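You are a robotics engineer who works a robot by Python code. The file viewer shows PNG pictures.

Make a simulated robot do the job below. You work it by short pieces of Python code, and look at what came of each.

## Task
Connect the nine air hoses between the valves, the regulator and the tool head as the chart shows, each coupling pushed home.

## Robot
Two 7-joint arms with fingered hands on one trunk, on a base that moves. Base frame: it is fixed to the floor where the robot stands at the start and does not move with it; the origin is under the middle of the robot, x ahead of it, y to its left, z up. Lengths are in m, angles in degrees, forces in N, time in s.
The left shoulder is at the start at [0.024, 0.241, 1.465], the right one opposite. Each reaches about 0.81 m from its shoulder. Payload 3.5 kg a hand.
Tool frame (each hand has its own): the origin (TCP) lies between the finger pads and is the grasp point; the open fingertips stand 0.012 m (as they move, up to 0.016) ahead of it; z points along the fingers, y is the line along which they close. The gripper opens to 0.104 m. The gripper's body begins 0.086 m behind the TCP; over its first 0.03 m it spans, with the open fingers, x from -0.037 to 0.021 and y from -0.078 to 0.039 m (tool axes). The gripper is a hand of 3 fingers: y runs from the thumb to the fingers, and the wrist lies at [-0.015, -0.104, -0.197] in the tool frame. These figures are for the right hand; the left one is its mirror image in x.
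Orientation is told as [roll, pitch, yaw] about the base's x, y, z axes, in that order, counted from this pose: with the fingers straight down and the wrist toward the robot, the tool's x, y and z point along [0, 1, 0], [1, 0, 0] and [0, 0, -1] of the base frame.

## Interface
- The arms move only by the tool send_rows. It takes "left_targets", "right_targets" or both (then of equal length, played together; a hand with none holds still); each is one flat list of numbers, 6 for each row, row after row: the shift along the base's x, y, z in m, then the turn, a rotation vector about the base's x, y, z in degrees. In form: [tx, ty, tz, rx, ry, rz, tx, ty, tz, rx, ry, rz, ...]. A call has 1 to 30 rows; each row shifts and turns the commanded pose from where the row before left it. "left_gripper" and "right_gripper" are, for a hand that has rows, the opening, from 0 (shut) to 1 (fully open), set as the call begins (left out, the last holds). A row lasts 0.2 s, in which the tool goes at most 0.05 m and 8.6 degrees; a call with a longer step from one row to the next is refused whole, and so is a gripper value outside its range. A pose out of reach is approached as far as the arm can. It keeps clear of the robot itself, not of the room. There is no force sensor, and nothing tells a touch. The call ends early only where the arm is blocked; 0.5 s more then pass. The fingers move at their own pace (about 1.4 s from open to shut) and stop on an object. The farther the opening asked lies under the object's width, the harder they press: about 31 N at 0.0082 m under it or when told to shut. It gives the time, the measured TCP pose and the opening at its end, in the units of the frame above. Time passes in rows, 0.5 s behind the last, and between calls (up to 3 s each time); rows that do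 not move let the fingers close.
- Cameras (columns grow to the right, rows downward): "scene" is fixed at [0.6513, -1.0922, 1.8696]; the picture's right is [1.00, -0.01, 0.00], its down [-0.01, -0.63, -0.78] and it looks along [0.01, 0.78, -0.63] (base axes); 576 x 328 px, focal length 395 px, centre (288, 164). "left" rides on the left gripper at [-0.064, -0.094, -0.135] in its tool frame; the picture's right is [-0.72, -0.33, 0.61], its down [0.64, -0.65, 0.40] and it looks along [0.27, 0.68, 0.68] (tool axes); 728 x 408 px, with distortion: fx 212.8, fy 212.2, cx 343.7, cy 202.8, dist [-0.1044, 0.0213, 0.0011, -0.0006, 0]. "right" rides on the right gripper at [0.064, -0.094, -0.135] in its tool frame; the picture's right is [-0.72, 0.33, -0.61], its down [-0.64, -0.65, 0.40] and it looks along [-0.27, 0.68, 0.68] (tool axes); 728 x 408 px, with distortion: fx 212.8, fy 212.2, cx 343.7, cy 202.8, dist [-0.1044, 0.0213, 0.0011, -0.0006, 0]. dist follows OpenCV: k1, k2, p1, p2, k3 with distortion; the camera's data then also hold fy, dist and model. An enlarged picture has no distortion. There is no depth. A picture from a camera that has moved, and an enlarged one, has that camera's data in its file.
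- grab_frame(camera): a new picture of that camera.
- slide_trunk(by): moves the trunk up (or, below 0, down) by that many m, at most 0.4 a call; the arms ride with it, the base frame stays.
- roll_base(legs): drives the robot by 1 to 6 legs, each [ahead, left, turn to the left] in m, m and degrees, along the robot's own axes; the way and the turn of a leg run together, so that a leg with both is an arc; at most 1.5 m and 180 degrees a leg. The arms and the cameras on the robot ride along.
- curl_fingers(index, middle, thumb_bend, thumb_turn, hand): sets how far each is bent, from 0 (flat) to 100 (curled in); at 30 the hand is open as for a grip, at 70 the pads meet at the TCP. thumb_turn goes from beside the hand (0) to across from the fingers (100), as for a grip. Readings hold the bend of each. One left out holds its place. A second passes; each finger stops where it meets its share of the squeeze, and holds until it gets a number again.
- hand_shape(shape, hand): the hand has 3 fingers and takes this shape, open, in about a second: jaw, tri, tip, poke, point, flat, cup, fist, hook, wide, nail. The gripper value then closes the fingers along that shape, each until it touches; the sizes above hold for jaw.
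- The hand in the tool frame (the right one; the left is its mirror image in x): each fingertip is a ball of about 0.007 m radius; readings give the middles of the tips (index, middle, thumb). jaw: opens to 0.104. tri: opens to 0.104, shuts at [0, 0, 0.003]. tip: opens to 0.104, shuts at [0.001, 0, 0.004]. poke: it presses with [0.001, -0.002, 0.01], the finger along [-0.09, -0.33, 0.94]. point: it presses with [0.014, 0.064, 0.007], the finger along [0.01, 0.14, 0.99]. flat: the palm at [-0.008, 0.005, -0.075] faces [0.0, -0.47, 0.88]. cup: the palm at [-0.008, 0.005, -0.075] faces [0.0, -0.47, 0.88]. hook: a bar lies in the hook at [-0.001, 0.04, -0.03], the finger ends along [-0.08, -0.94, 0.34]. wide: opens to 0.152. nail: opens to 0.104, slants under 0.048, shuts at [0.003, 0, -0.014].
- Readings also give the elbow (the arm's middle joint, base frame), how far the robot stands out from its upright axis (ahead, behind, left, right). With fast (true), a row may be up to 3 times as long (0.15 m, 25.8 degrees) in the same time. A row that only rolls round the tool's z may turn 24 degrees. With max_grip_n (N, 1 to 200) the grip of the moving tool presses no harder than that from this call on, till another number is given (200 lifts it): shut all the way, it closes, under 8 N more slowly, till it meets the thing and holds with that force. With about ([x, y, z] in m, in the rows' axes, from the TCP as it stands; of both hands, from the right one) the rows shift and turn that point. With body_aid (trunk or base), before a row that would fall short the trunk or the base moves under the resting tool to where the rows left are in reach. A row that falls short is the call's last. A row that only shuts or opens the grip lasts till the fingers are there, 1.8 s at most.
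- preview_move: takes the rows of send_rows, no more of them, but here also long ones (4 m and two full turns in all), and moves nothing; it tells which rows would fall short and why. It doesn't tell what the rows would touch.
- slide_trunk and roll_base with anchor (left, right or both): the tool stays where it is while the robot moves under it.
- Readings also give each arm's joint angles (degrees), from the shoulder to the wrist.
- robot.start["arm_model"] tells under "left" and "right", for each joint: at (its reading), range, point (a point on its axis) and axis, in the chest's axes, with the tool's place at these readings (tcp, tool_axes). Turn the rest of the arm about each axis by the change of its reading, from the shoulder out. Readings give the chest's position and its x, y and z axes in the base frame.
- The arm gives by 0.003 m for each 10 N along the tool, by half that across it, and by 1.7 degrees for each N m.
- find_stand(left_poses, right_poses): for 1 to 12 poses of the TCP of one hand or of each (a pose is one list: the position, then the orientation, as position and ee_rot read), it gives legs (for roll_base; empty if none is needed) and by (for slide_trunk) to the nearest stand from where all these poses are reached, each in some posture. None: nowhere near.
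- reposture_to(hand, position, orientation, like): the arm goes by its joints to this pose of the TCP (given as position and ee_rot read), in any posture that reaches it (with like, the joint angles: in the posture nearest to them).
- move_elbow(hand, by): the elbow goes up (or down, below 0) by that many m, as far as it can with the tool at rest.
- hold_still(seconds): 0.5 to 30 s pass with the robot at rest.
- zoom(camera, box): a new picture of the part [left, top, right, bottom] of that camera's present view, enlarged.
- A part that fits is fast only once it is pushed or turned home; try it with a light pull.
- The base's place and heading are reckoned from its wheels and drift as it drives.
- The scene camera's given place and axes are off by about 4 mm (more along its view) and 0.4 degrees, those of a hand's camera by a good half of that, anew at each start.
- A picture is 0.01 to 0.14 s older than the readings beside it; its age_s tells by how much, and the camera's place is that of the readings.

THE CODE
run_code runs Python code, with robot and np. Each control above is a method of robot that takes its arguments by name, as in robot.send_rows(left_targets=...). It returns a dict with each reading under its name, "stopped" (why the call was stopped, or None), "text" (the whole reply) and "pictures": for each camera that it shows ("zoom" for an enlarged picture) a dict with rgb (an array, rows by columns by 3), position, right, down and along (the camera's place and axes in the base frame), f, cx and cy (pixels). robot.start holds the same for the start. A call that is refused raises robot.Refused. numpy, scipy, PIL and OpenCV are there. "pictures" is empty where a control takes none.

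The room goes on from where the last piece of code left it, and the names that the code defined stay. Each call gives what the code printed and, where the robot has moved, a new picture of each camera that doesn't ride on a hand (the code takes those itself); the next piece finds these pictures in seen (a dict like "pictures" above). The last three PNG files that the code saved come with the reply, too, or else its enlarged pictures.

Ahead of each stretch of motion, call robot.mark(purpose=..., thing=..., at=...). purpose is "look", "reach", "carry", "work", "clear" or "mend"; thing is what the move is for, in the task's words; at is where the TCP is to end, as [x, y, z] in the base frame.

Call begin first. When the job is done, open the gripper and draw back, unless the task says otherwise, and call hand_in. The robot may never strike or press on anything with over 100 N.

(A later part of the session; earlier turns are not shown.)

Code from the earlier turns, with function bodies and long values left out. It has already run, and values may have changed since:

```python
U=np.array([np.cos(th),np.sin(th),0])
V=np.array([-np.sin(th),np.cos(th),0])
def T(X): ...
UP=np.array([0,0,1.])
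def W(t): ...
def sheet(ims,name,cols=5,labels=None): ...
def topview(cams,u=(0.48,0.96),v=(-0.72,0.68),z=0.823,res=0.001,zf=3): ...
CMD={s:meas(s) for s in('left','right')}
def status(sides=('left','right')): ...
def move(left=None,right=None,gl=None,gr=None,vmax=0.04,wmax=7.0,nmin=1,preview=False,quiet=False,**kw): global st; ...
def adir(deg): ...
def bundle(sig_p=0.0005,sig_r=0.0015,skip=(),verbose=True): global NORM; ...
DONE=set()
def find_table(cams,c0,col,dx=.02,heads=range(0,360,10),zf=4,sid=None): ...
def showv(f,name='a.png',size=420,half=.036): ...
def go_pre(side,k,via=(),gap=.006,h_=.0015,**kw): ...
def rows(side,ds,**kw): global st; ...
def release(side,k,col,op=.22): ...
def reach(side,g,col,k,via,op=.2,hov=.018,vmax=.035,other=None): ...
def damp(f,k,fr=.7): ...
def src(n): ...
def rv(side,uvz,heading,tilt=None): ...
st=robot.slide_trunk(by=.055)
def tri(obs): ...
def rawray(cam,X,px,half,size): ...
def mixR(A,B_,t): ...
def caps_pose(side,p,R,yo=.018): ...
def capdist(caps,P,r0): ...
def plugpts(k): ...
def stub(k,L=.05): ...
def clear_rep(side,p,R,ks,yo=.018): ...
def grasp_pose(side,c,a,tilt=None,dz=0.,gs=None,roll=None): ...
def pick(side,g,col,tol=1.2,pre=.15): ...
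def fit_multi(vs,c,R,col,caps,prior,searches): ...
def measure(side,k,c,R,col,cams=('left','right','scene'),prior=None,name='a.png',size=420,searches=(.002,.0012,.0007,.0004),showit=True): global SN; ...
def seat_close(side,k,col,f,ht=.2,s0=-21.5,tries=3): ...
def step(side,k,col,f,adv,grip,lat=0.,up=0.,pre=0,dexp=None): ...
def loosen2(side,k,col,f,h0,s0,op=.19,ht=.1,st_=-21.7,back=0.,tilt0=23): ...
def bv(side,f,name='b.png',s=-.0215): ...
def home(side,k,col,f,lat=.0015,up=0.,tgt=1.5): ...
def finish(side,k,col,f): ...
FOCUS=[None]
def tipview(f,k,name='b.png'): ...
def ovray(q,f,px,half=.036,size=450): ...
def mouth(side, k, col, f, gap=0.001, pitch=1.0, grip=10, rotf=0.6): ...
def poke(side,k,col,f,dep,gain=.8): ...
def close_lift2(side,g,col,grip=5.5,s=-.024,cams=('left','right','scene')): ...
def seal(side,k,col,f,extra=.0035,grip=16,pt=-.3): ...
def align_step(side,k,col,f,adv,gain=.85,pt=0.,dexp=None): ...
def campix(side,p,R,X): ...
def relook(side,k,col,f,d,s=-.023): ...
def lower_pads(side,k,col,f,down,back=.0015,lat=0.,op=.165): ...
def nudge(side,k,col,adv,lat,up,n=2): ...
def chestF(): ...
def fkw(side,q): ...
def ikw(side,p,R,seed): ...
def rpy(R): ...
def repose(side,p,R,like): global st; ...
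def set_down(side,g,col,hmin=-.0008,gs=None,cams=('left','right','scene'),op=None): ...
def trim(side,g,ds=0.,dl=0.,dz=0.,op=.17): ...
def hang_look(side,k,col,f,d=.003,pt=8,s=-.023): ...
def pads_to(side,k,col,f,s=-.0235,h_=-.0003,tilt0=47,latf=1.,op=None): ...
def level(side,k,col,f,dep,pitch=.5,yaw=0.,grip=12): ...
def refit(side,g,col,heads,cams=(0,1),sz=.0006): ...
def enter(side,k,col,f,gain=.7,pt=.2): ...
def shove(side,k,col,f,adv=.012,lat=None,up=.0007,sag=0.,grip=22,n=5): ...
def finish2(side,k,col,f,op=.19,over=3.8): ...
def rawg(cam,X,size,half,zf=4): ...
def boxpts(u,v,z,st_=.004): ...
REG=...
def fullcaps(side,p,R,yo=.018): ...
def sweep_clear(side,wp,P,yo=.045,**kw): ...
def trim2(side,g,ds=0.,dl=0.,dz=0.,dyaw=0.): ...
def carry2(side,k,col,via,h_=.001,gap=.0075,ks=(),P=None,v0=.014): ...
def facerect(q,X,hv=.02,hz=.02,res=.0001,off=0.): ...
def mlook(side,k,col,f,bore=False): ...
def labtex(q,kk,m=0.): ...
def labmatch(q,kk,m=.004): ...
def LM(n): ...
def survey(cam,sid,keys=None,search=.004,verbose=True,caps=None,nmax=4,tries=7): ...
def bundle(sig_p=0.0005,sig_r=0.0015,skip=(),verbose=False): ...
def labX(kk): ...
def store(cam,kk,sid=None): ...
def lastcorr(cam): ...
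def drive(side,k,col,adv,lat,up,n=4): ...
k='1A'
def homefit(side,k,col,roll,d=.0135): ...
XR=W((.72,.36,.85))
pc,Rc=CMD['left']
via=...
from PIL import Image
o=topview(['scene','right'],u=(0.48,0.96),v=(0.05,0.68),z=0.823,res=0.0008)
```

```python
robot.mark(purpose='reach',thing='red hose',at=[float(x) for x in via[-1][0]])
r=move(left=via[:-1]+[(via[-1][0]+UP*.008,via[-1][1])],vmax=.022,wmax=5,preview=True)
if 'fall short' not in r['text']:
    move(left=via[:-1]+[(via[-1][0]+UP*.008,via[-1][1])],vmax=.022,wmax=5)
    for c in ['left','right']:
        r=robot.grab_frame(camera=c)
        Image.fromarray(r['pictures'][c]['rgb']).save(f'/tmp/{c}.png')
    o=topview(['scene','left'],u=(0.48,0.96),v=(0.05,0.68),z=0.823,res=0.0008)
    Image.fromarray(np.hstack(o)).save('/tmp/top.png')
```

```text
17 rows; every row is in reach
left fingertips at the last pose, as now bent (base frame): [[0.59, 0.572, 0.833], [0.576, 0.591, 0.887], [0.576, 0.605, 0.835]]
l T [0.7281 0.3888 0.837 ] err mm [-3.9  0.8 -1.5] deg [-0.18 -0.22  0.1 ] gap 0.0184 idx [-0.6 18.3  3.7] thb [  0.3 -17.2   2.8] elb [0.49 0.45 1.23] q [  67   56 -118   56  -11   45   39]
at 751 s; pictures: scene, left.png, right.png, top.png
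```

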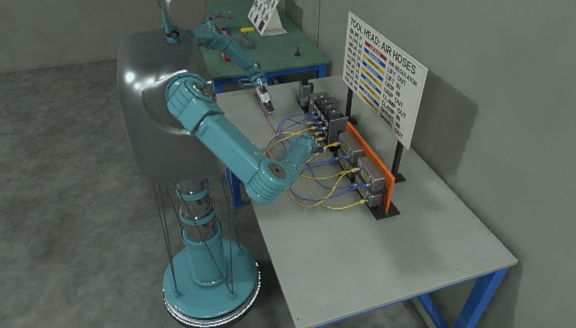

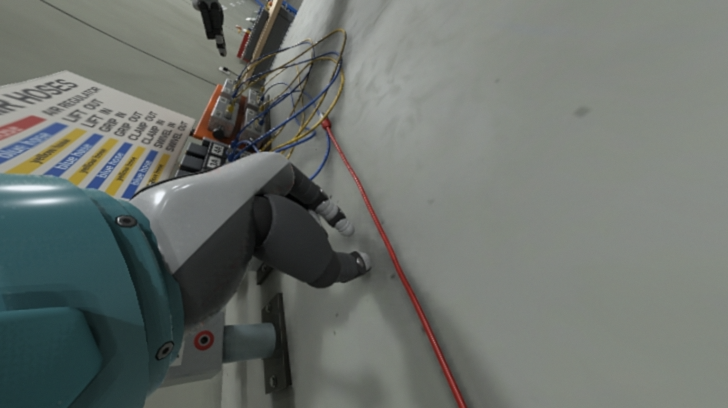

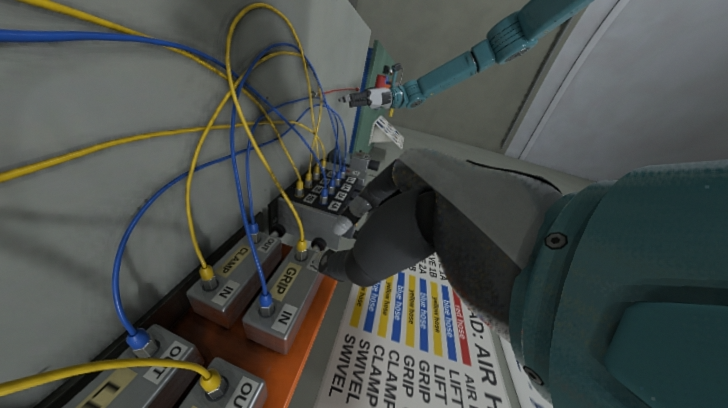

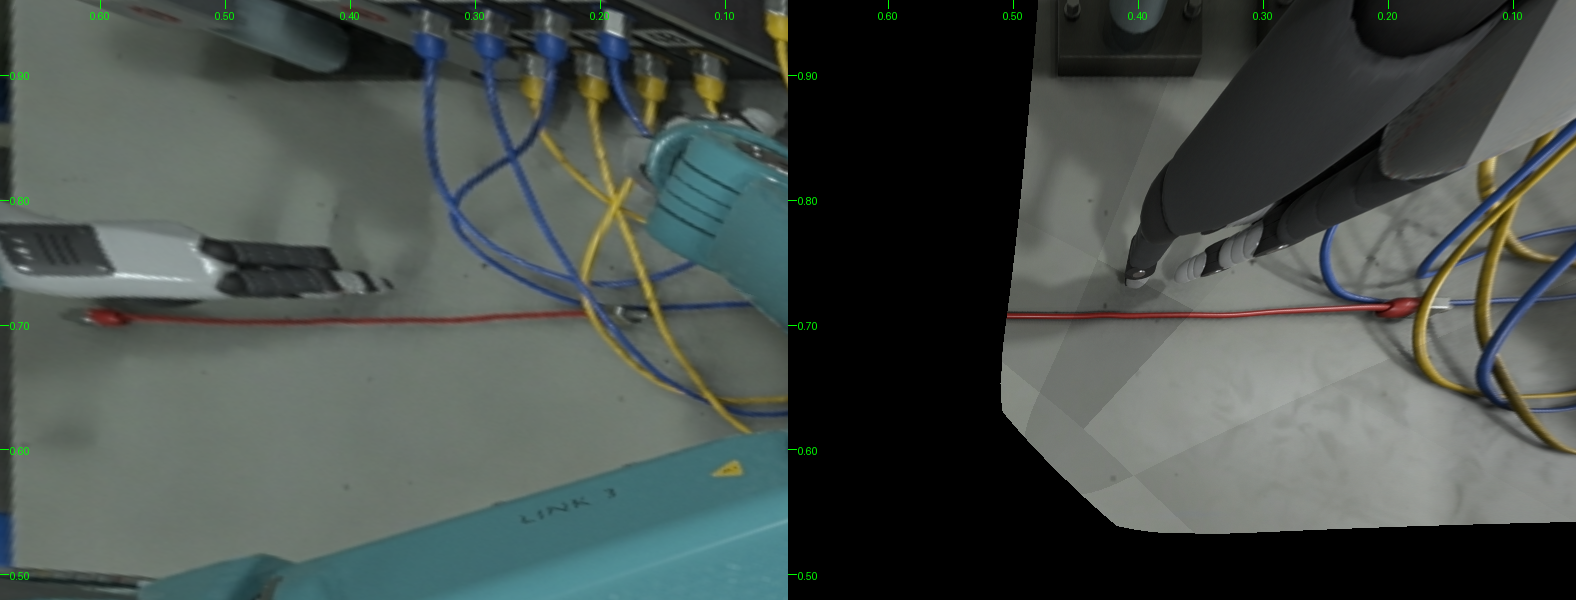

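```python
pe,Re=rv('left',(.54,.44,.8305),5,15)
robot.mark(purpose='work',thing='red hose, drawn out from under the other hoses',at=[float(x) for x in pe])
p0=CMD['left'][0].copy()
d=W((.54,.44,0))-W((.732,.388,0)); d/=np.linalg.norm(d)
rows('left',[-UP*.004+d*.003,-UP*.0025+d*.005,d*.009,d*.012,d*.012,d*.012,d*.010])
r=robot.grab_frame(camera='left'); Image.fromarray(r['pictures']['left']['rgb']).save('/tmp/left.png')
o=topview(['scene','left'],u=(0.48,0.96),v=(0.05,0.68),z=0.823,res=0.0008)
Image.fromarray(np.hstack(o)).save('/tmp/top.png')
```

```text
l T [0.6659 0.4057 0.832 ] err mm [-5.3  1.3 -0. ] deg [-0.07 -0.31  0.11] gap 0.0186 idx [-2.2  6.2  0.7] thb [-1.2 -5.6  0.8] elb [0.45 0.48 1.25] q [  64   66 -117   67  -11   41   33]
at 753 s; pictures: scene, left.png, top.png
```

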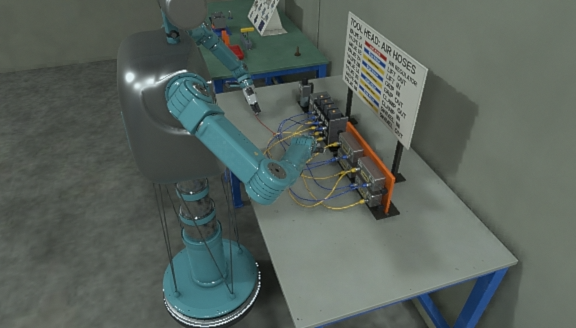

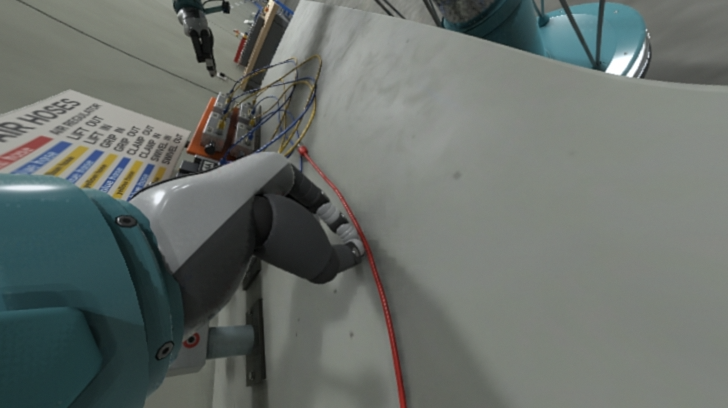

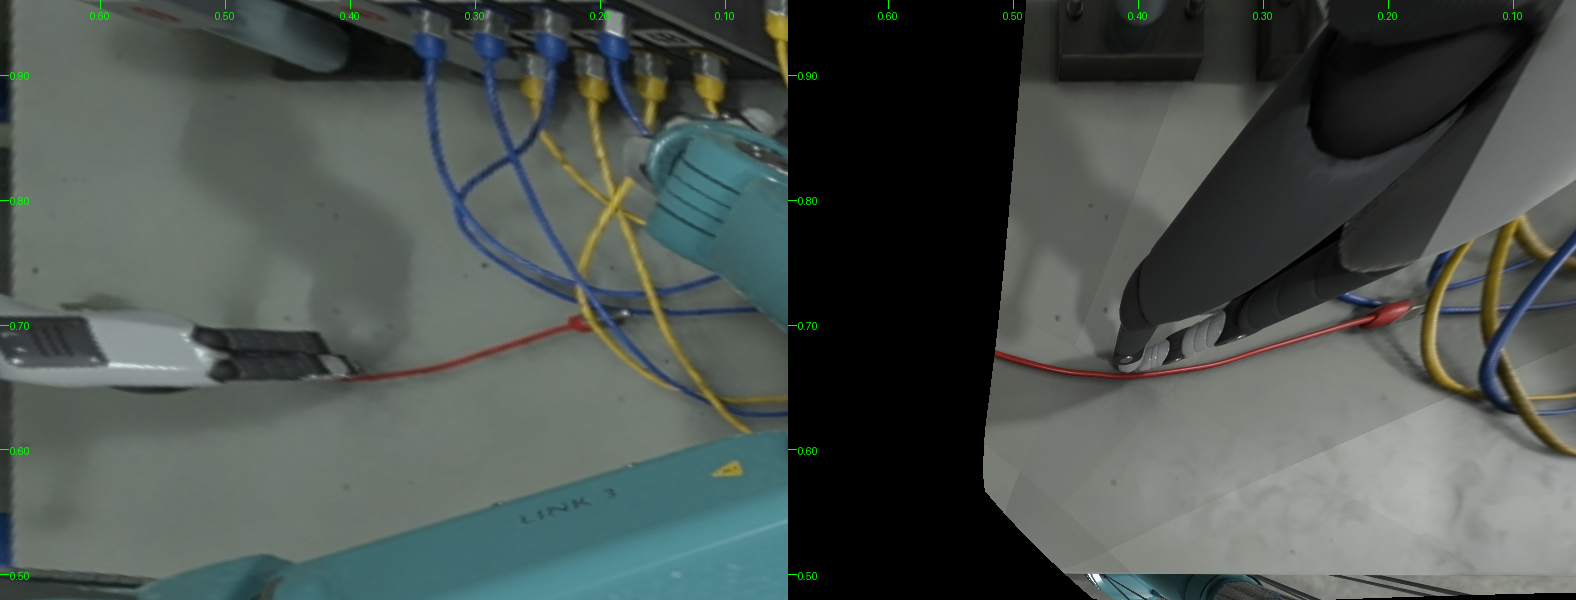

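```python
rows('left',[d*.008+UP*.001]+[d*.013]*6+[d*.008])
r=robot.grab_frame(camera='left'); Image.fromarray(r['pictures']['left']['rgb']).save('/tmp/left.png')
o=topview(['scene','left','right'],u=(0.48,0.96),v=(0.15,0.68),z=0.823,res=0.0009)
Image.fromarray(np.hstack(o)).save('/tmp/top.png')
```

```text
l T [0.5776 0.4314 0.8326] err mm [-2.9  2.4 -0.4] deg [ 0.13 -0.29 -0.1 ] gap 0.0179 idx [ 0.  17.2  3.5] thb [  0.9 -17.8   3.9] elb [0.39 0.5  1.27] q [  56   78 -114   78   -8   39   23]
at 755 s; pictures: scene, left.png, top.png
```

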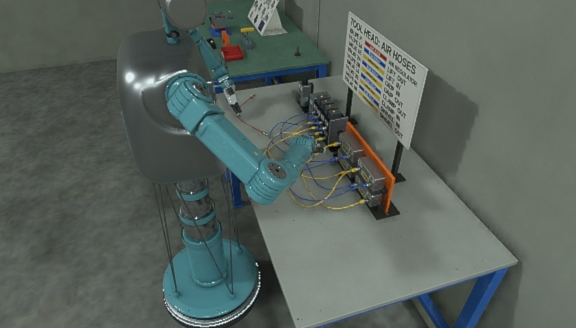

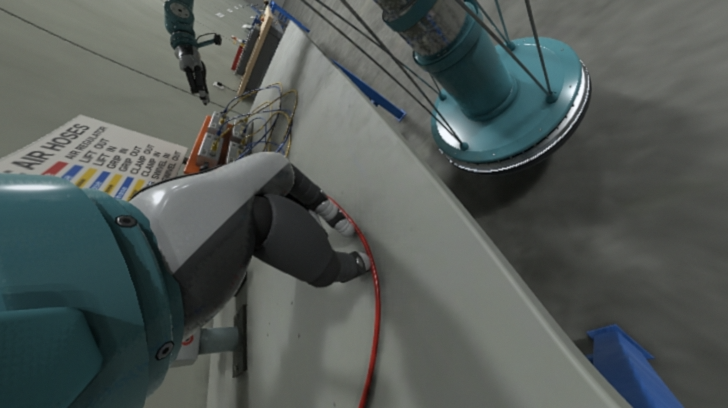

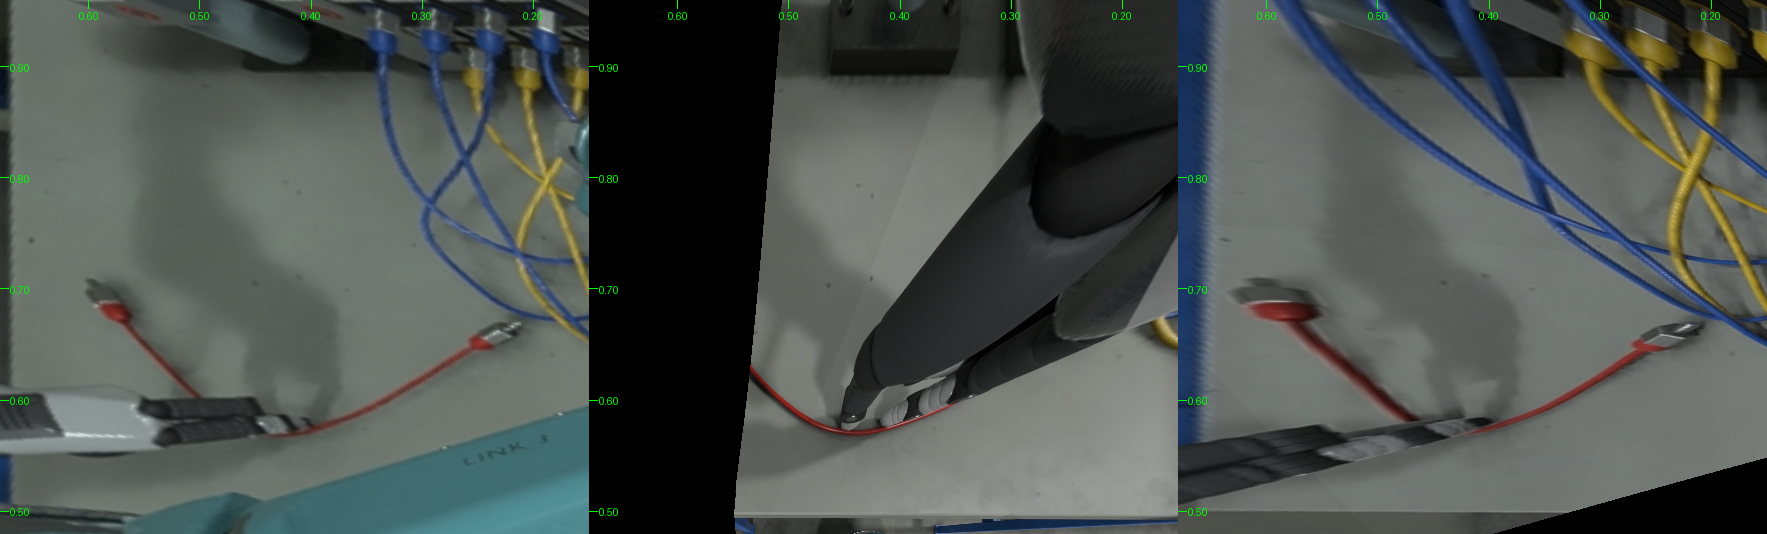

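```python
seed=np.array(st['left_joint_angles']) if 'left_joint_angles' in st else None
print([k for k in st.keys()])
kq=[k for k in st if 'left' in k and 'joint' in k][0]
seed=np.array(st[kq])
print([j['range'] for j in robot.start['arm_model']['left']['joints']] if 'joints' in robot.start['arm_model']['left'] else robot.start['arm_model']['left'].keys())
for name,pos,heads in [('R',(.655,.24),(-45,-55,-65,-80,-90)),('R2',(.63,.275),(-45,-55,-65,-80,-90)),('L',(.69,.585),(25,38,50,65,80)),('L2',(.67,.57),(25,38,50,65,80))]:
    for h_ in heads:
        pg,Rg=grasp_pose('left',W((*pos,.8265)),adir(h_))
        q,e,pts=ikw('left',pg,Rg,seed)
        print(name,h_,np.round(q),np.round(e,4),'elbow',T(pts[3]).round(2))
```

```text
['stopped', 'text', 'time_s', 'left_position', 'left_ee_rot', 'left_finger_gap', 'left_shape', 'left_bend', 'left_fingertips', 'left_joint angles', 'left_elbow', 'right_position', 'right_ee_rot', 'right_finger_gap', 'right_shape', 'right_bend', 'right_fingertips', 'right_joint angles', 'right_elbow', "left joints allow a turn about the tool's z of", 'trunk travel left (down, up)', 'robot x, y, heading', 'stands out', 'chest position', 'chest axes', 'pictures']
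dict_keys(['at', 'range', 'point', 'axis', 'slides', 'tcp', 'tool_axes'])
R -45 [ 36.  59. -84.  69. -24.  59. -17.] 0.0 elbow [0.43 0.45 1.18]
R -55 [ 40.  54. -85.  59. -30.  70. -18.] 0.0 elbow [0.46 0.44 1.17]
R -65 [ 45.  48. -87.  48. -35.  82. -22.] 0.0 elbow [0.48 0.41 1.16]
R -80 [ 50.  30. -91.  17. -44. 102. -36.] 0.0 elbow [0.53 0.34 1.14]
R -90 [ 53.  22. -97.   4. -47. 109. -45.] 0.0146 elbow [0.55 0.29 1.14]
R2 -45 [ 33.  63. -83.  67. -21.  63. -22.] 0.0 elbow [0.42 0.46 1.19]
R2 -55 [ 38.  58. -85.  58. -29.  74. -23.] 0.0 elbow [0.44 0.45 1.18]
R2 -65 [ 43.  51. -87.  47. -35.  84. -26.] 0.0 elbow [0.47 0.43 1.17]
R2 -80 [ 49.  37. -92.  23. -43. 101. -38.] 0.0 elbow [0.52 0.37 1.15]
R2 -90 [ 51.  25. -95.   4. -50. 110. -49.] 0.0108 elbow [0.54 0.31 1.14]
L 25 [ 21.  65. -78.  41.  37.  52. -24.] 0.0 elbow [0.38 0.47 1.18]
L 38 [ 16.  70. -75.  60.  61.  38. -42.] 0.0 elbow [0.37 0.48 1.2 ]
L 50 [ 12.  70. -68.  70.  90.  31. -67.] 0.0 elbow [0.36 0.48 1.21]
L 65 [ 14.  68. -67.  78. 127.  36. -97.] 0.0 elbow [0.37 0.48 1.2 ]
L 80 [  17.   64.  -64.   80.  150.   46. -113.] 0.0 elbow [0.38 0.47 1.18]
L2 25 [ 16.  69. -78.  52.  44.  50. -31.] 0.0 elbow [0.37 0.48 1.2 ]
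L2 38 [ 13.  73. -75.  67.  69.  39. -50.] 0.0 elbow [0.36 0.49 1.21]
L2 50 [ 11.  73. -71.  76.  97.  36. -73.] 0.0 elbow [0.36 0.49 1.21]
L2 65 [ 13.  70. -70.  83. 128.  41. -97.] 0.0 elbow [0.36 0.48 1.21]
L2 80 [  14.   65.  -65.   85.  149.   51. -112.] 0.0 elbow [0.37 0.47 1.18]
at 755 s; pictures: none, as the robot has not moved
```

```python
print(robot.start['arm_model']['left']['range'])
for name,pos,heads in [('R',(.655,.24),(-55,-65,-75)),('L',(.69,.585),(38,55,70,85))]:
    for h_ in heads:
        pg,Rg=grasp_pose('left',W((*pos,.8265)),adir(h_))
        print(name,h_,end=' ')
        r=move(left=[(CMD['left'][0]+UP*.04,CMD['left'][1]),(pg+UP*.04,Rg),(pg,Rg)],vmax=.04,wmax=7,preview=True)
```

```text
[[-66.0, 170.0], [-23.0, 147.0], [-147.0, 147.0], [2.0, 144.0], [-164.0, 164.0], [-115.0, 115.0], [-172.0, 172.0]]
R -55 12 rows; every row is in reach
left fingertips at the last pose, as now bent (base frame): [[0.523, 0.424, 0.829], [0.509, 0.463, 0.867], [0.544, 0.452, 0.83]]
R -65 14 rows; every row is in reach
left fingertips at the last pose, as now bent (base frame): [[0.523, 0.429, 0.829], [0.516, 0.47, 0.867], [0.549, 0.453, 0.83]]
R -75 15 rows; every row is in reach
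left fingertips at the last pose, as now bent (base frame): [[0.524, 0.434, 0.829], [0.524, 0.475, 0.867], [0.554, 0.453, 0.83]]
L 38 10 rows; every row is in reach
left fingertips at the last pose, as now bent (base frame): [[0.485, 0.734, 0.829], [0.447, 0.718, 0.867], [0.456, 0.754, 0.83]]
L 55 11 rows; every row is in reach
left fingertips at the last pose, as now bent (base frame): [[0.493, 0.736, 0.829], [0.462, 0.71, 0.867], [0.46, 0.747, 0.83]]
L 70 13 rows; every row is in reach
left fingertips at the last pose, as now bent (base frame): [[0.5, 0.74, 0.829], [0.477, 0.706, 0.867], [0.465, 0.741, 0.83]]
L 85 15 rows; every row is in reach
left fingertips at the last pose, as now bent (base frame): [[0.506, 0.745, 0.829], [0.492, 0.706, 0.867], [0.472, 0.737, 0.83]]
at 755 s; pictures: scene
```

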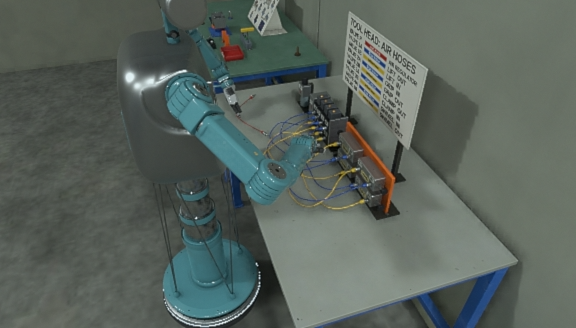

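```python
g=find_table(['scene','right'],W((.652,.247,.8265)),'r',dx=.015,heads=range(-80,-39,5),zf=6)
showv(g,'a.png',size=450)
o=topview(['scene','right'],u=(0.58,0.76),v=(0.12,0.34),z=0.8245,res=0.0003,zf=6)
Image.fromarray(np.hstack(o)).save('/tmp/top.png')
```

```text
coarse 21.5 c [0.6656 0.2245 0.8273] head -63.8 pitch -1.6 roll -2.8 n [(123, 39), (122, 33)] sd [0.11 0.35 0.18]
at 755 s; pictures: a.png, top.png
```

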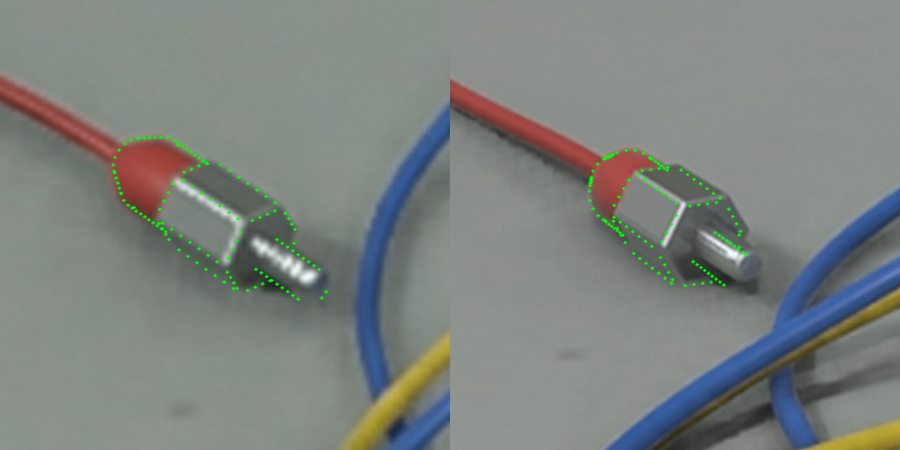

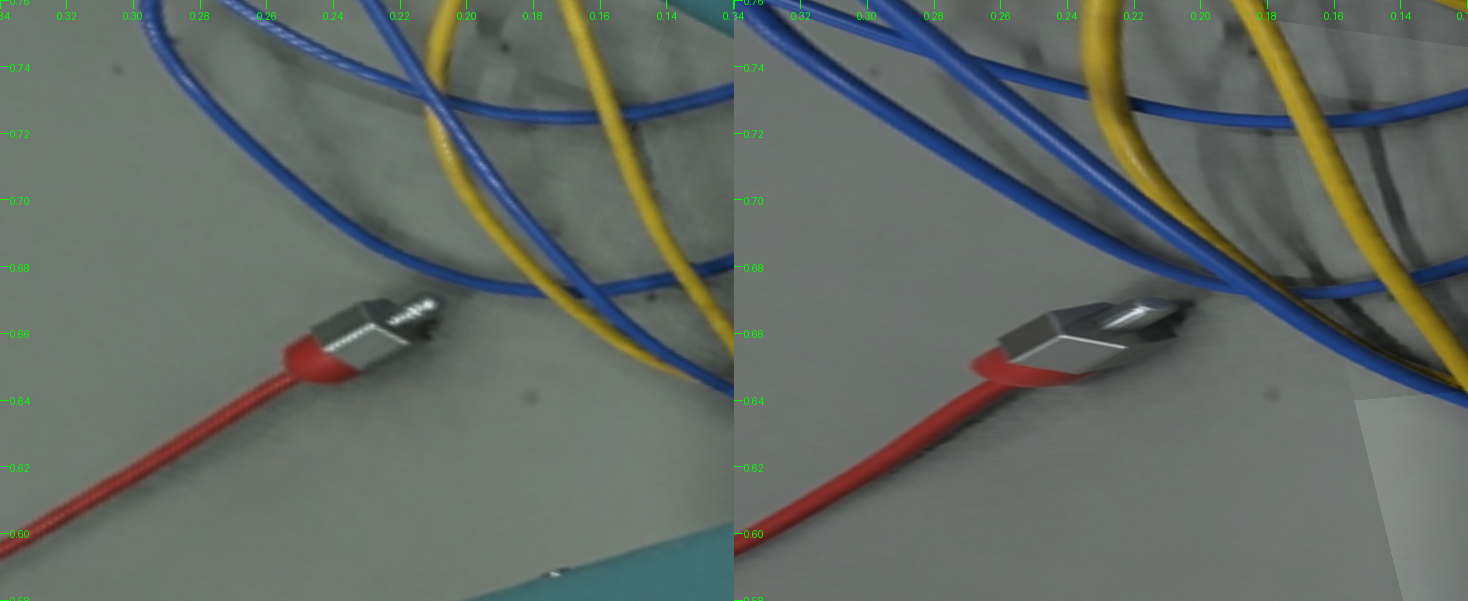

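```python
FOCUS[0]='P'
pc,Rc=CMD['left']
via=[(pc+UP*.02+U*.006,Rc),rv('left',(.615,.345,.885),-30,35)]
pg,Rg=grasp_pose('left',g['c'],g['R'][:,0])
r=move(left=via+[(pg+UP*.036,Rg),(pg+UP*.022,Rg)],vmax=.025,preview=True)
if 'fall short' not in r['text']:
    g=reach('left',g,'r','P',via,op=.19,hov=.022,vmax=.025)
    r=robot.grab_frame(camera='left'); Image.fromarray(r['pictures']['left']['rgb']).save('/tmp/left.png')
```

```text
13 rows; every row is in reach
left fingertips at the last pose, as now bent (base frame): [[0.537, 0.417, 0.851], [0.529, 0.458, 0.889], [0.563, 0.442, 0.852]]
l T [0.6504 0.2483 0.855 ] err mm [-4.8  1.   1.3] deg [-0.18 -0.09  0.03] gap 0.0213 idx [-0.1 17.2  3.5] thb [  0.1 -18.5   3. ] elb [0.5  0.42 1.2 ] q [  58   50 -108   58  -21   74  -23]
left unregistered
c [0.6663 0.2293 0.8262] head -58.0 pitch -0.0 roll -1.5 n [(106, 68), (122, 70), (124, 39)] sd [0.06 0.08 0.04] [array([-23.6, -20.8,  26.9]), array([-20.2,  14.7,  26.7])]
[-20.2  -0.7  24.8] [-21.8  -2.9  26.1]
at 758 s; pictures: scene, a.png, left.png
```

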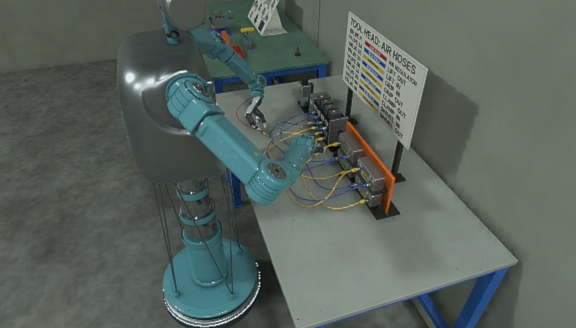

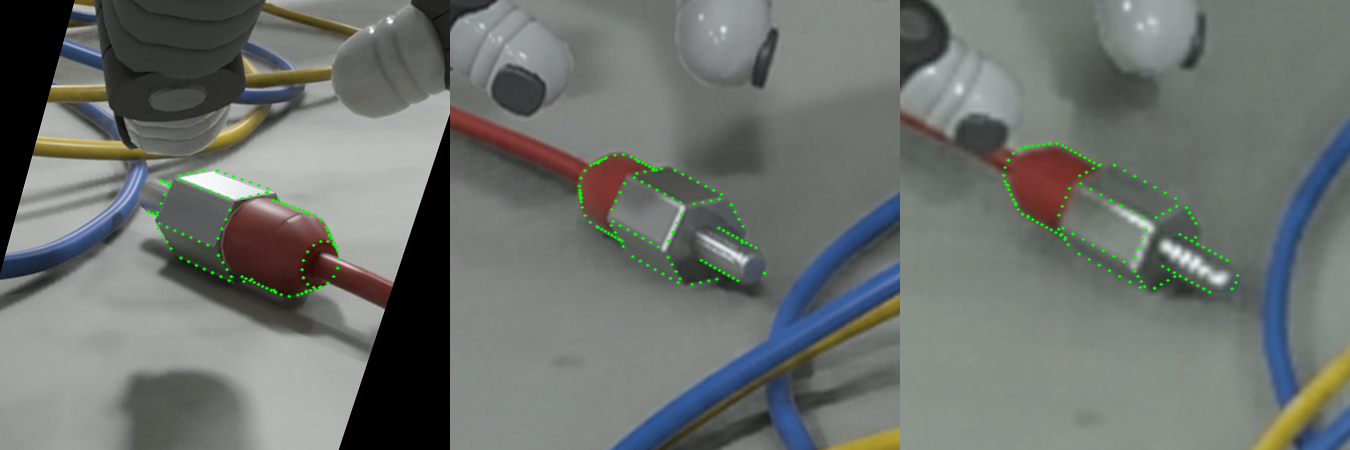

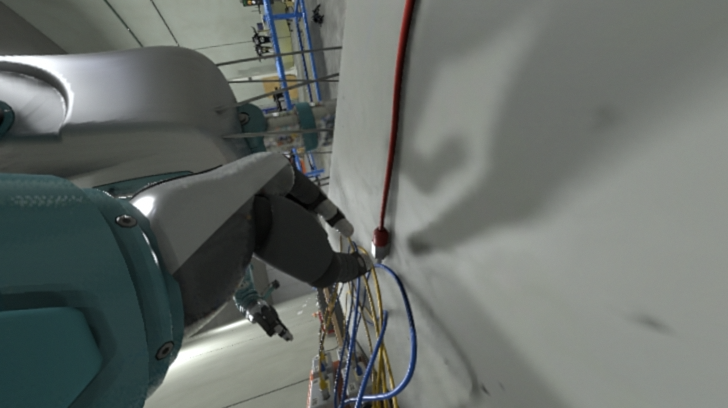

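```python
hs=refit('left',g,'r',(-64,-58,-52))
```

```text
-64 c [0.6648 0.2288 0.8256] head -61.9 pitch -1.5 roll -2.5 n [(103, 54), (122, 34)] sd [0.11 0.11 0.08] [-21.9  -2.9  26.1]
-58 c [0.6662 0.2294 0.8262] head -58.1 pitch -0.1 roll -1.2 n [(106, 65), (122, 79)] sd [0.06 0.08 0.04] [-21.6  -3.   26. ]
-52 c [0.6662 0.2294 0.8262] head -58.1 pitch -0.1 roll -1.4 n [(106, 65), (122, 76)] sd [0.06 0.08 0.04] [-21.6  -3.   26. ]
at 758 s; pictures: none, as the robot has not moved
```

```python
g0=hs[1]; g0['c']=np.array([g0['c'][0],g0['c'][1],.8265])
g=set_down('left',g0,'r',hmin=.0008,cams=('left','right')); bv('left',g,s=-.024); showv(g,'a.png',size=450)
```

```text
shift [  1.3   3.6 -24.9]
l T [0.6536 0.2528 0.8286] err mm [-2.6  2.1 -0.2] deg [-0.2  -0.24 -0.11] gap 0.0212 idx [-0.1 17.2  3.5] thb [  1.5 -18.    3.1] elb [0.49 0.42 1.18] q [  53   49 -106   53  -17   72  -25]
left unregistered
c [0.6665 0.2278 0.8266] head -59.5 pitch -0.1 roll 0.3 n [(68, 39), (114, 50)] sd [0.09 0.13 0.08] [array([-25. , -15.6,  -0. ]), array([-25.1,  19.6,   0.9])]
open [-24.    2.2  -0.6] [-25.4   2.4  -0.8]
dy 17.9
at 759 s; pictures: scene, b.png, a.png
```

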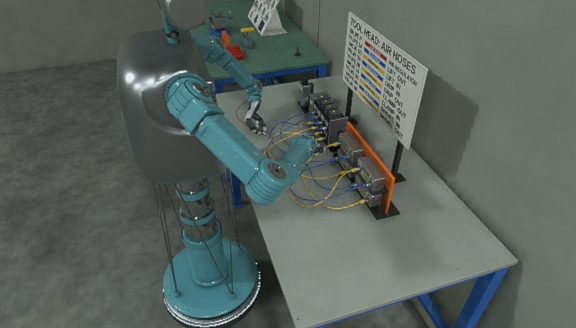

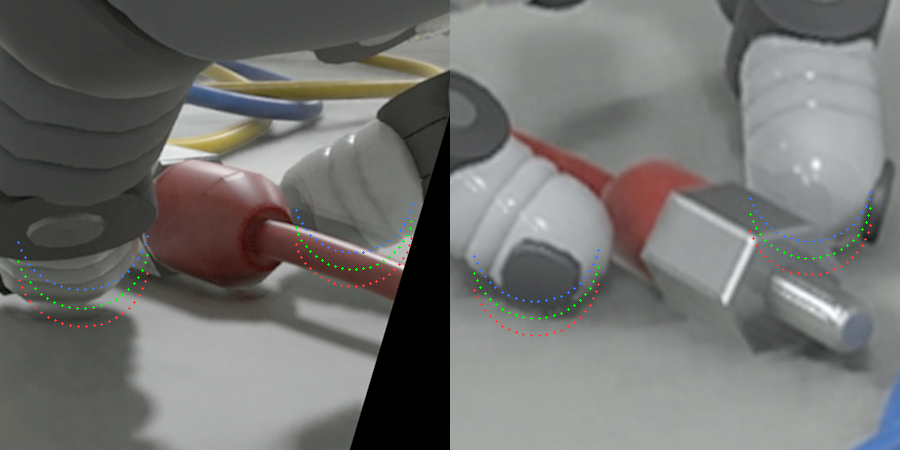

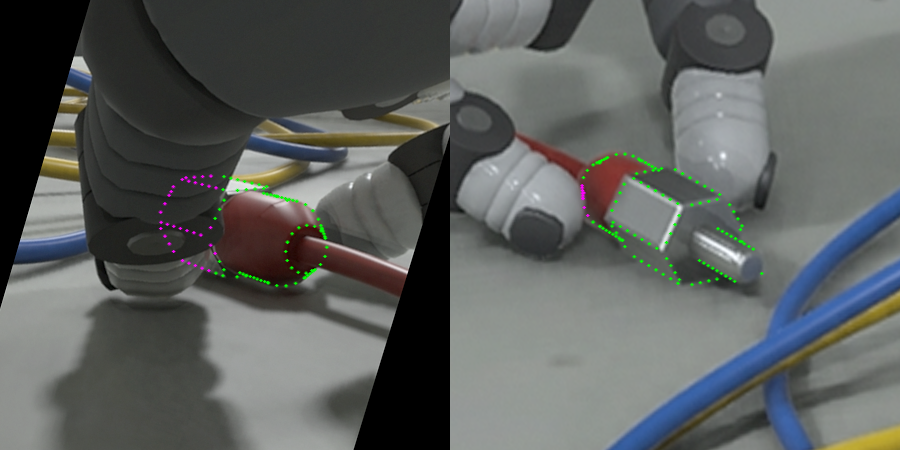

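```python
trim2('left',g,ds=.0008,dl=-.0014,dz=.0002,dyaw=-1)
h=close_lift2('left',g,'r',cams=('left','right'))
```

```text
l T [0.6536 0.2526 0.829 ] err mm [-1.8  3.3 -0. ] deg [-0.46 -0.39  0.19] gap 0.0185 idx [-0.6 15.4  4. ] thb [  1.5 -18.    3.1] elb [0.5  0.42 1.18] q [  53   49 -106   53  -17   72  -25]
l T [0.6527 0.2499 0.8294] err mm [-2.8  0.5  0.4] deg [-0.57 -0.22  0.09] gap 0.0069 idx [-0.5 10.8  4. ] thb [  1.5 -12.7   3.2] elb [0.5  0.42 1.18] q [  53   48 -106   53  -17   73  -25]
l T [0.6525 0.2508 0.8424] err mm [-2.9  1.4 -0.6] deg [-0.26 -0.15  0.09] gap 0.005 idx [-1.3 10.1  5.5] thb [  0.3 -12.1   3.1] elb [0.49 0.43 1.19] q [  55   51 -106   58  -19   71  -23]
left unregistered
c [0.6683 0.2251 0.8402] head -57.8 pitch 0.5 roll -0.6 n [(33, 2), (105, 67)] sd [0.11 0.26 0.13] [array([-26.8,  -9.9,  -1.8]), array([-27.2,  12.3,   0.6])]
tips apart 22.4
c [0.6684 0.2291 0.8388] head -60.3 pitch 1.6 roll -0.3 n [(34, 18), (103, 53)] sd [0.09 0.2  0.1 ] [-23.   -1.7   2.1] [-24.   -2.2   1.6] True
dy 11.8
at 763 s; pictures: scene, a.png, b.png
```

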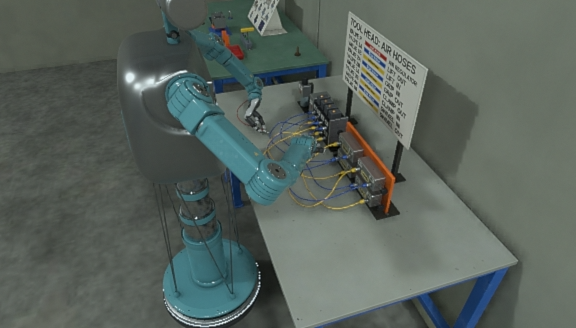

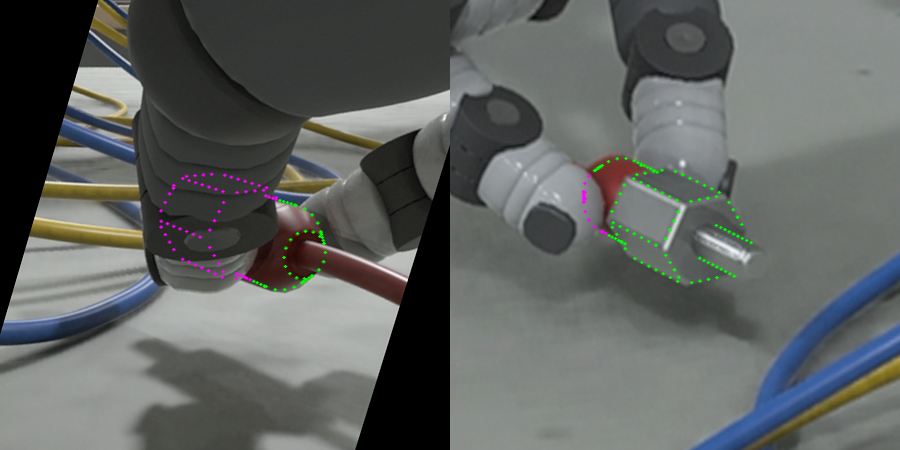

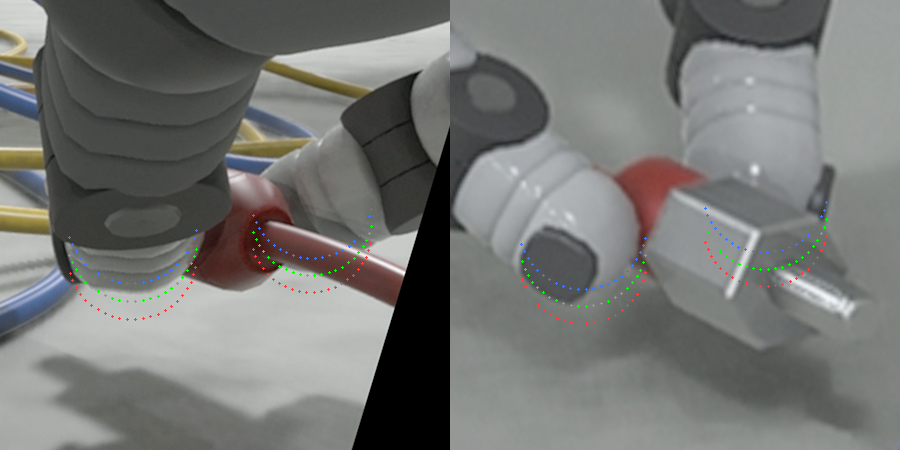

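```python
FOCUS[0]='P'
via=[rv('left',(.657,.268,.872),-50),rv('left',(.695,.295,.922),-28),rv('left',(.78,.275,.932),-7)]
f=carry2('left','P','r',via,gap=.009,ks=('1A','1B'),P=REG,v0=.013)
```

```text
1A plug ((92.2), 3) hose ((61.4), 3) 1B plug ((112.2), 3) hose ((92.8), 3) face 107
1A plug ((33.1), 3) hose ((20.6), 4) 1B plug ((59.8), 3) hose ((59.5), 3) face 51
1A plug ((26.2), 3) hose ((18.5), 4) 1B plug ((54.1), 3) hose ((56.9), 3) face 39
sweep (99, 0, 0)
21 rows; every row is in reach
left fingertips at the last pose, as now bent (base frame): [[0.739, 0.487, 0.913], [0.696, 0.488, 0.956], [0.732, 0.509, 0.915]]
0.013 4.2
l T [0.8467 0.2585 0.9164] err mm [-2.6  3.9 -1. ] deg [-0.2  -0.3  -0.37] gap 0.005 idx [-1.3 10.1  5.5] thb [  0.3 -12.1   3.1] elb [0.49 0.44 1.22] q [ 59  55 -95  78   6  16  -4]
left unregistered
P: tip gap 7.7 lateral 2.85 up 0.23 (sd 0.34 0.13) yaw 0.2 pitch 2.9 n [(40, 14), (70, 37), (74, 48)]
[-25.9   0.3   1.8] [-25.2  -2.7   2.8]
nail offset (x,z) 1.8 1.6 score 455 -> pad s -23.7 h 2.2
tips apart 22.4
True
dy 11.8
at 767 s; pictures: scene, a.png, b.png
```

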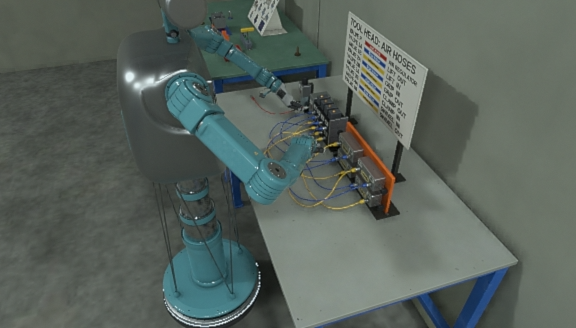

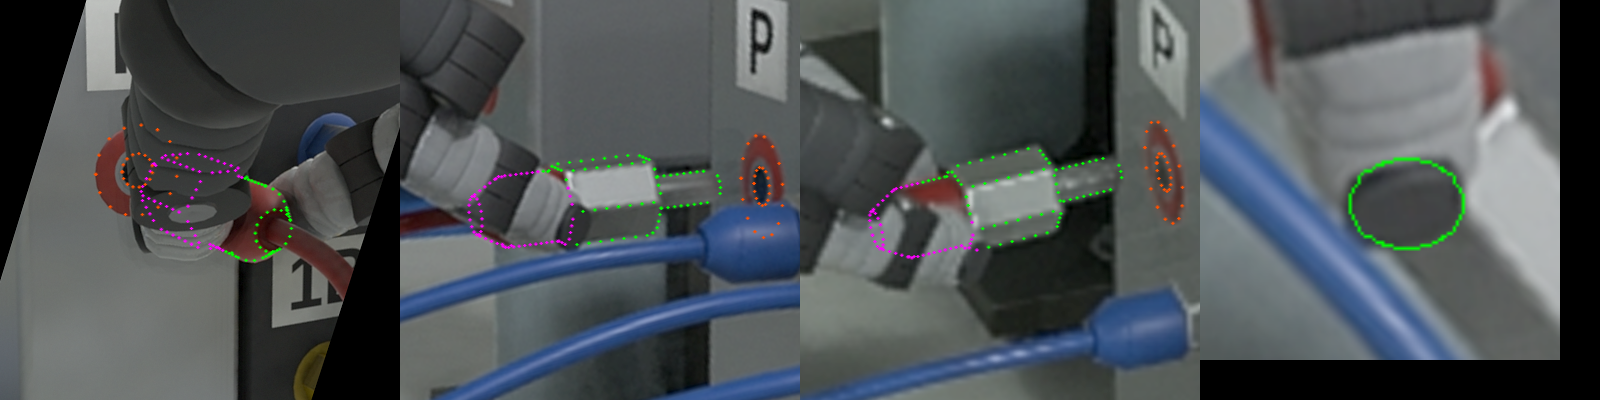

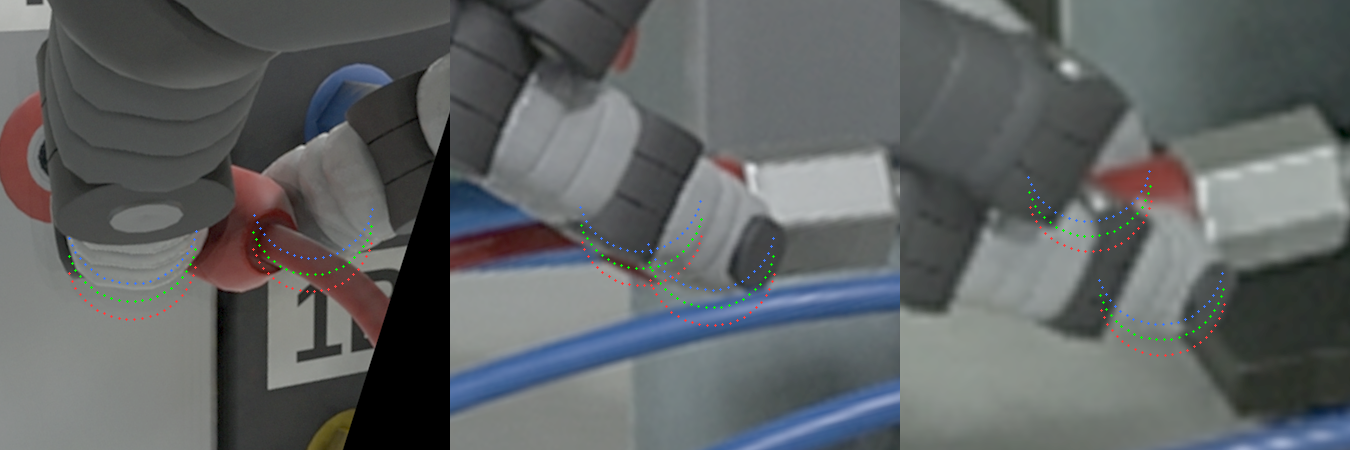

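```python
r=robot.grab_frame(camera='left'); Image.fromarray(r['pictures']['left']['rgb']).resize((1456,816)).save('/tmp/left.png')
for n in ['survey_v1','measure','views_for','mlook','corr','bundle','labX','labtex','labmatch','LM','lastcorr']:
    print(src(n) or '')
```

```text
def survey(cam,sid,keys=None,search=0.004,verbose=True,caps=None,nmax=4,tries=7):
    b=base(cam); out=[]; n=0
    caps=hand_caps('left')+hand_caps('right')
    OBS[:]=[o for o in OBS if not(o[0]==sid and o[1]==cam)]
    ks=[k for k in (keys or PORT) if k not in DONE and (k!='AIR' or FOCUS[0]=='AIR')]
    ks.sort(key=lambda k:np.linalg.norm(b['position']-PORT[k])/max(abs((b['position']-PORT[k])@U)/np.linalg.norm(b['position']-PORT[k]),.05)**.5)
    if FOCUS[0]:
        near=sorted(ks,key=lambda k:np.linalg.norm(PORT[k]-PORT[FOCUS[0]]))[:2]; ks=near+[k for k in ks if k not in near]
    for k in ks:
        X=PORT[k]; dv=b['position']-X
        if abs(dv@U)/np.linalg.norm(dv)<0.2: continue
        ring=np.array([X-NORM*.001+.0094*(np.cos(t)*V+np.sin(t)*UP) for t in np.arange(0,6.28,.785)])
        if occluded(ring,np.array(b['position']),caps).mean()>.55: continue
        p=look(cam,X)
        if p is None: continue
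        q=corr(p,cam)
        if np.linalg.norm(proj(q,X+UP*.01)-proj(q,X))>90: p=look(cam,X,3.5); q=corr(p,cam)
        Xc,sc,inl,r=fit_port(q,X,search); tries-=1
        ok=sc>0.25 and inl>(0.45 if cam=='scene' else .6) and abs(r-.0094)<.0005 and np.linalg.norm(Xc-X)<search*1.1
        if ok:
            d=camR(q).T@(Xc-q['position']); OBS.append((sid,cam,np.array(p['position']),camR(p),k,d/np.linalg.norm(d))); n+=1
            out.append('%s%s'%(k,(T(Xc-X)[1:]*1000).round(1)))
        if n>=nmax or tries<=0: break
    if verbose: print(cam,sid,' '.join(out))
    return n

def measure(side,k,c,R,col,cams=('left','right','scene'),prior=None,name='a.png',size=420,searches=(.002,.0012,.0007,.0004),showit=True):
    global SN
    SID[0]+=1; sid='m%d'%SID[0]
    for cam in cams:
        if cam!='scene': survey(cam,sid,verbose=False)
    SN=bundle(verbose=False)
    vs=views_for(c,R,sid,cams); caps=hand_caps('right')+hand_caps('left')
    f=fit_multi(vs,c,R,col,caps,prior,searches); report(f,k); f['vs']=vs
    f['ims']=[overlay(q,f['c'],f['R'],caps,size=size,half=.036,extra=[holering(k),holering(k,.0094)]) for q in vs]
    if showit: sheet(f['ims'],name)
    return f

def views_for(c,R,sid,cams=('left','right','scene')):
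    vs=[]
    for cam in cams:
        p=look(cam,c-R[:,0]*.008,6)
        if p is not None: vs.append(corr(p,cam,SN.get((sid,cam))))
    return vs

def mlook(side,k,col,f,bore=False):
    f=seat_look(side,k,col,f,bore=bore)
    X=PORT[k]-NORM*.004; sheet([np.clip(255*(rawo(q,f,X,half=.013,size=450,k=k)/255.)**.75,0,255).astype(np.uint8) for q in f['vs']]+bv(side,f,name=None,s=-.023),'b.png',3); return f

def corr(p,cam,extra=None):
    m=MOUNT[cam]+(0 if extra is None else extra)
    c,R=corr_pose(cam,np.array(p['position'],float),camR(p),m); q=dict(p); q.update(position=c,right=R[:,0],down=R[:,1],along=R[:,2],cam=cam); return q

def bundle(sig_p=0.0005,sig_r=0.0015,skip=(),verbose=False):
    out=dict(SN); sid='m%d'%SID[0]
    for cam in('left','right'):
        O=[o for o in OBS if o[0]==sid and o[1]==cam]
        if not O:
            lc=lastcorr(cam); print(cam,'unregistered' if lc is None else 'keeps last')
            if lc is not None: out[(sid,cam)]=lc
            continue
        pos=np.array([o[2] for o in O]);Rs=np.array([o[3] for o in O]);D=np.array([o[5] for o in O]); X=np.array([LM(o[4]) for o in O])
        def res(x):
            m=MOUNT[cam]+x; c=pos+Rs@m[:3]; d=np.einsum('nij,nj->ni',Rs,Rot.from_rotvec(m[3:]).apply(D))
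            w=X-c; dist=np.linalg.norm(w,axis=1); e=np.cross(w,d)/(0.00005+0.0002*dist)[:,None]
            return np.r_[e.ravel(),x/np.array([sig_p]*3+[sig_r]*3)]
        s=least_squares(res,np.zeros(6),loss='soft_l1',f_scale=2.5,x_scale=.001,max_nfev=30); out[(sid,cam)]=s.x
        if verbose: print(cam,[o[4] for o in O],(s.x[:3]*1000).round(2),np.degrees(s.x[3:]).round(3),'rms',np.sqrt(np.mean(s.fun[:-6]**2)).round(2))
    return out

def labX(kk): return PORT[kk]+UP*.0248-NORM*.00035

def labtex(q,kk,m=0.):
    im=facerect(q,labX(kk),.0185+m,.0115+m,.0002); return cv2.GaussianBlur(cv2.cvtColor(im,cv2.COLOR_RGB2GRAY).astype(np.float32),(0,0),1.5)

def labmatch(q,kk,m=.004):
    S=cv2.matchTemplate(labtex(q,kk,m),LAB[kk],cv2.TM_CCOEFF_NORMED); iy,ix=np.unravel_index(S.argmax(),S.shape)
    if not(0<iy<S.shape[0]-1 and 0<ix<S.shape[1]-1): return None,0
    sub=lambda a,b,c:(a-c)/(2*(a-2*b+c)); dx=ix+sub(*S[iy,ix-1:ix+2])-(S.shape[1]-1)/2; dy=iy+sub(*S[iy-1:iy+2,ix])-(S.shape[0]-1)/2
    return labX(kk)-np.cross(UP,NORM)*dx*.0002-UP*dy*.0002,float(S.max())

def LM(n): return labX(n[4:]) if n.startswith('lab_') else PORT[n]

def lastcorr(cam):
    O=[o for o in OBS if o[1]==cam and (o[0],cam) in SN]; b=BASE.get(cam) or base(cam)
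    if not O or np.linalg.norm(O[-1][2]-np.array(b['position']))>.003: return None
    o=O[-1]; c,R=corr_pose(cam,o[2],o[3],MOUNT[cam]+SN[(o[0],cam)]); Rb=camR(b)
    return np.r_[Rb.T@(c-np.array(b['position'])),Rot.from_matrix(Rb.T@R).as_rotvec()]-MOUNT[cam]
at 767 s; pictures: left.png
```

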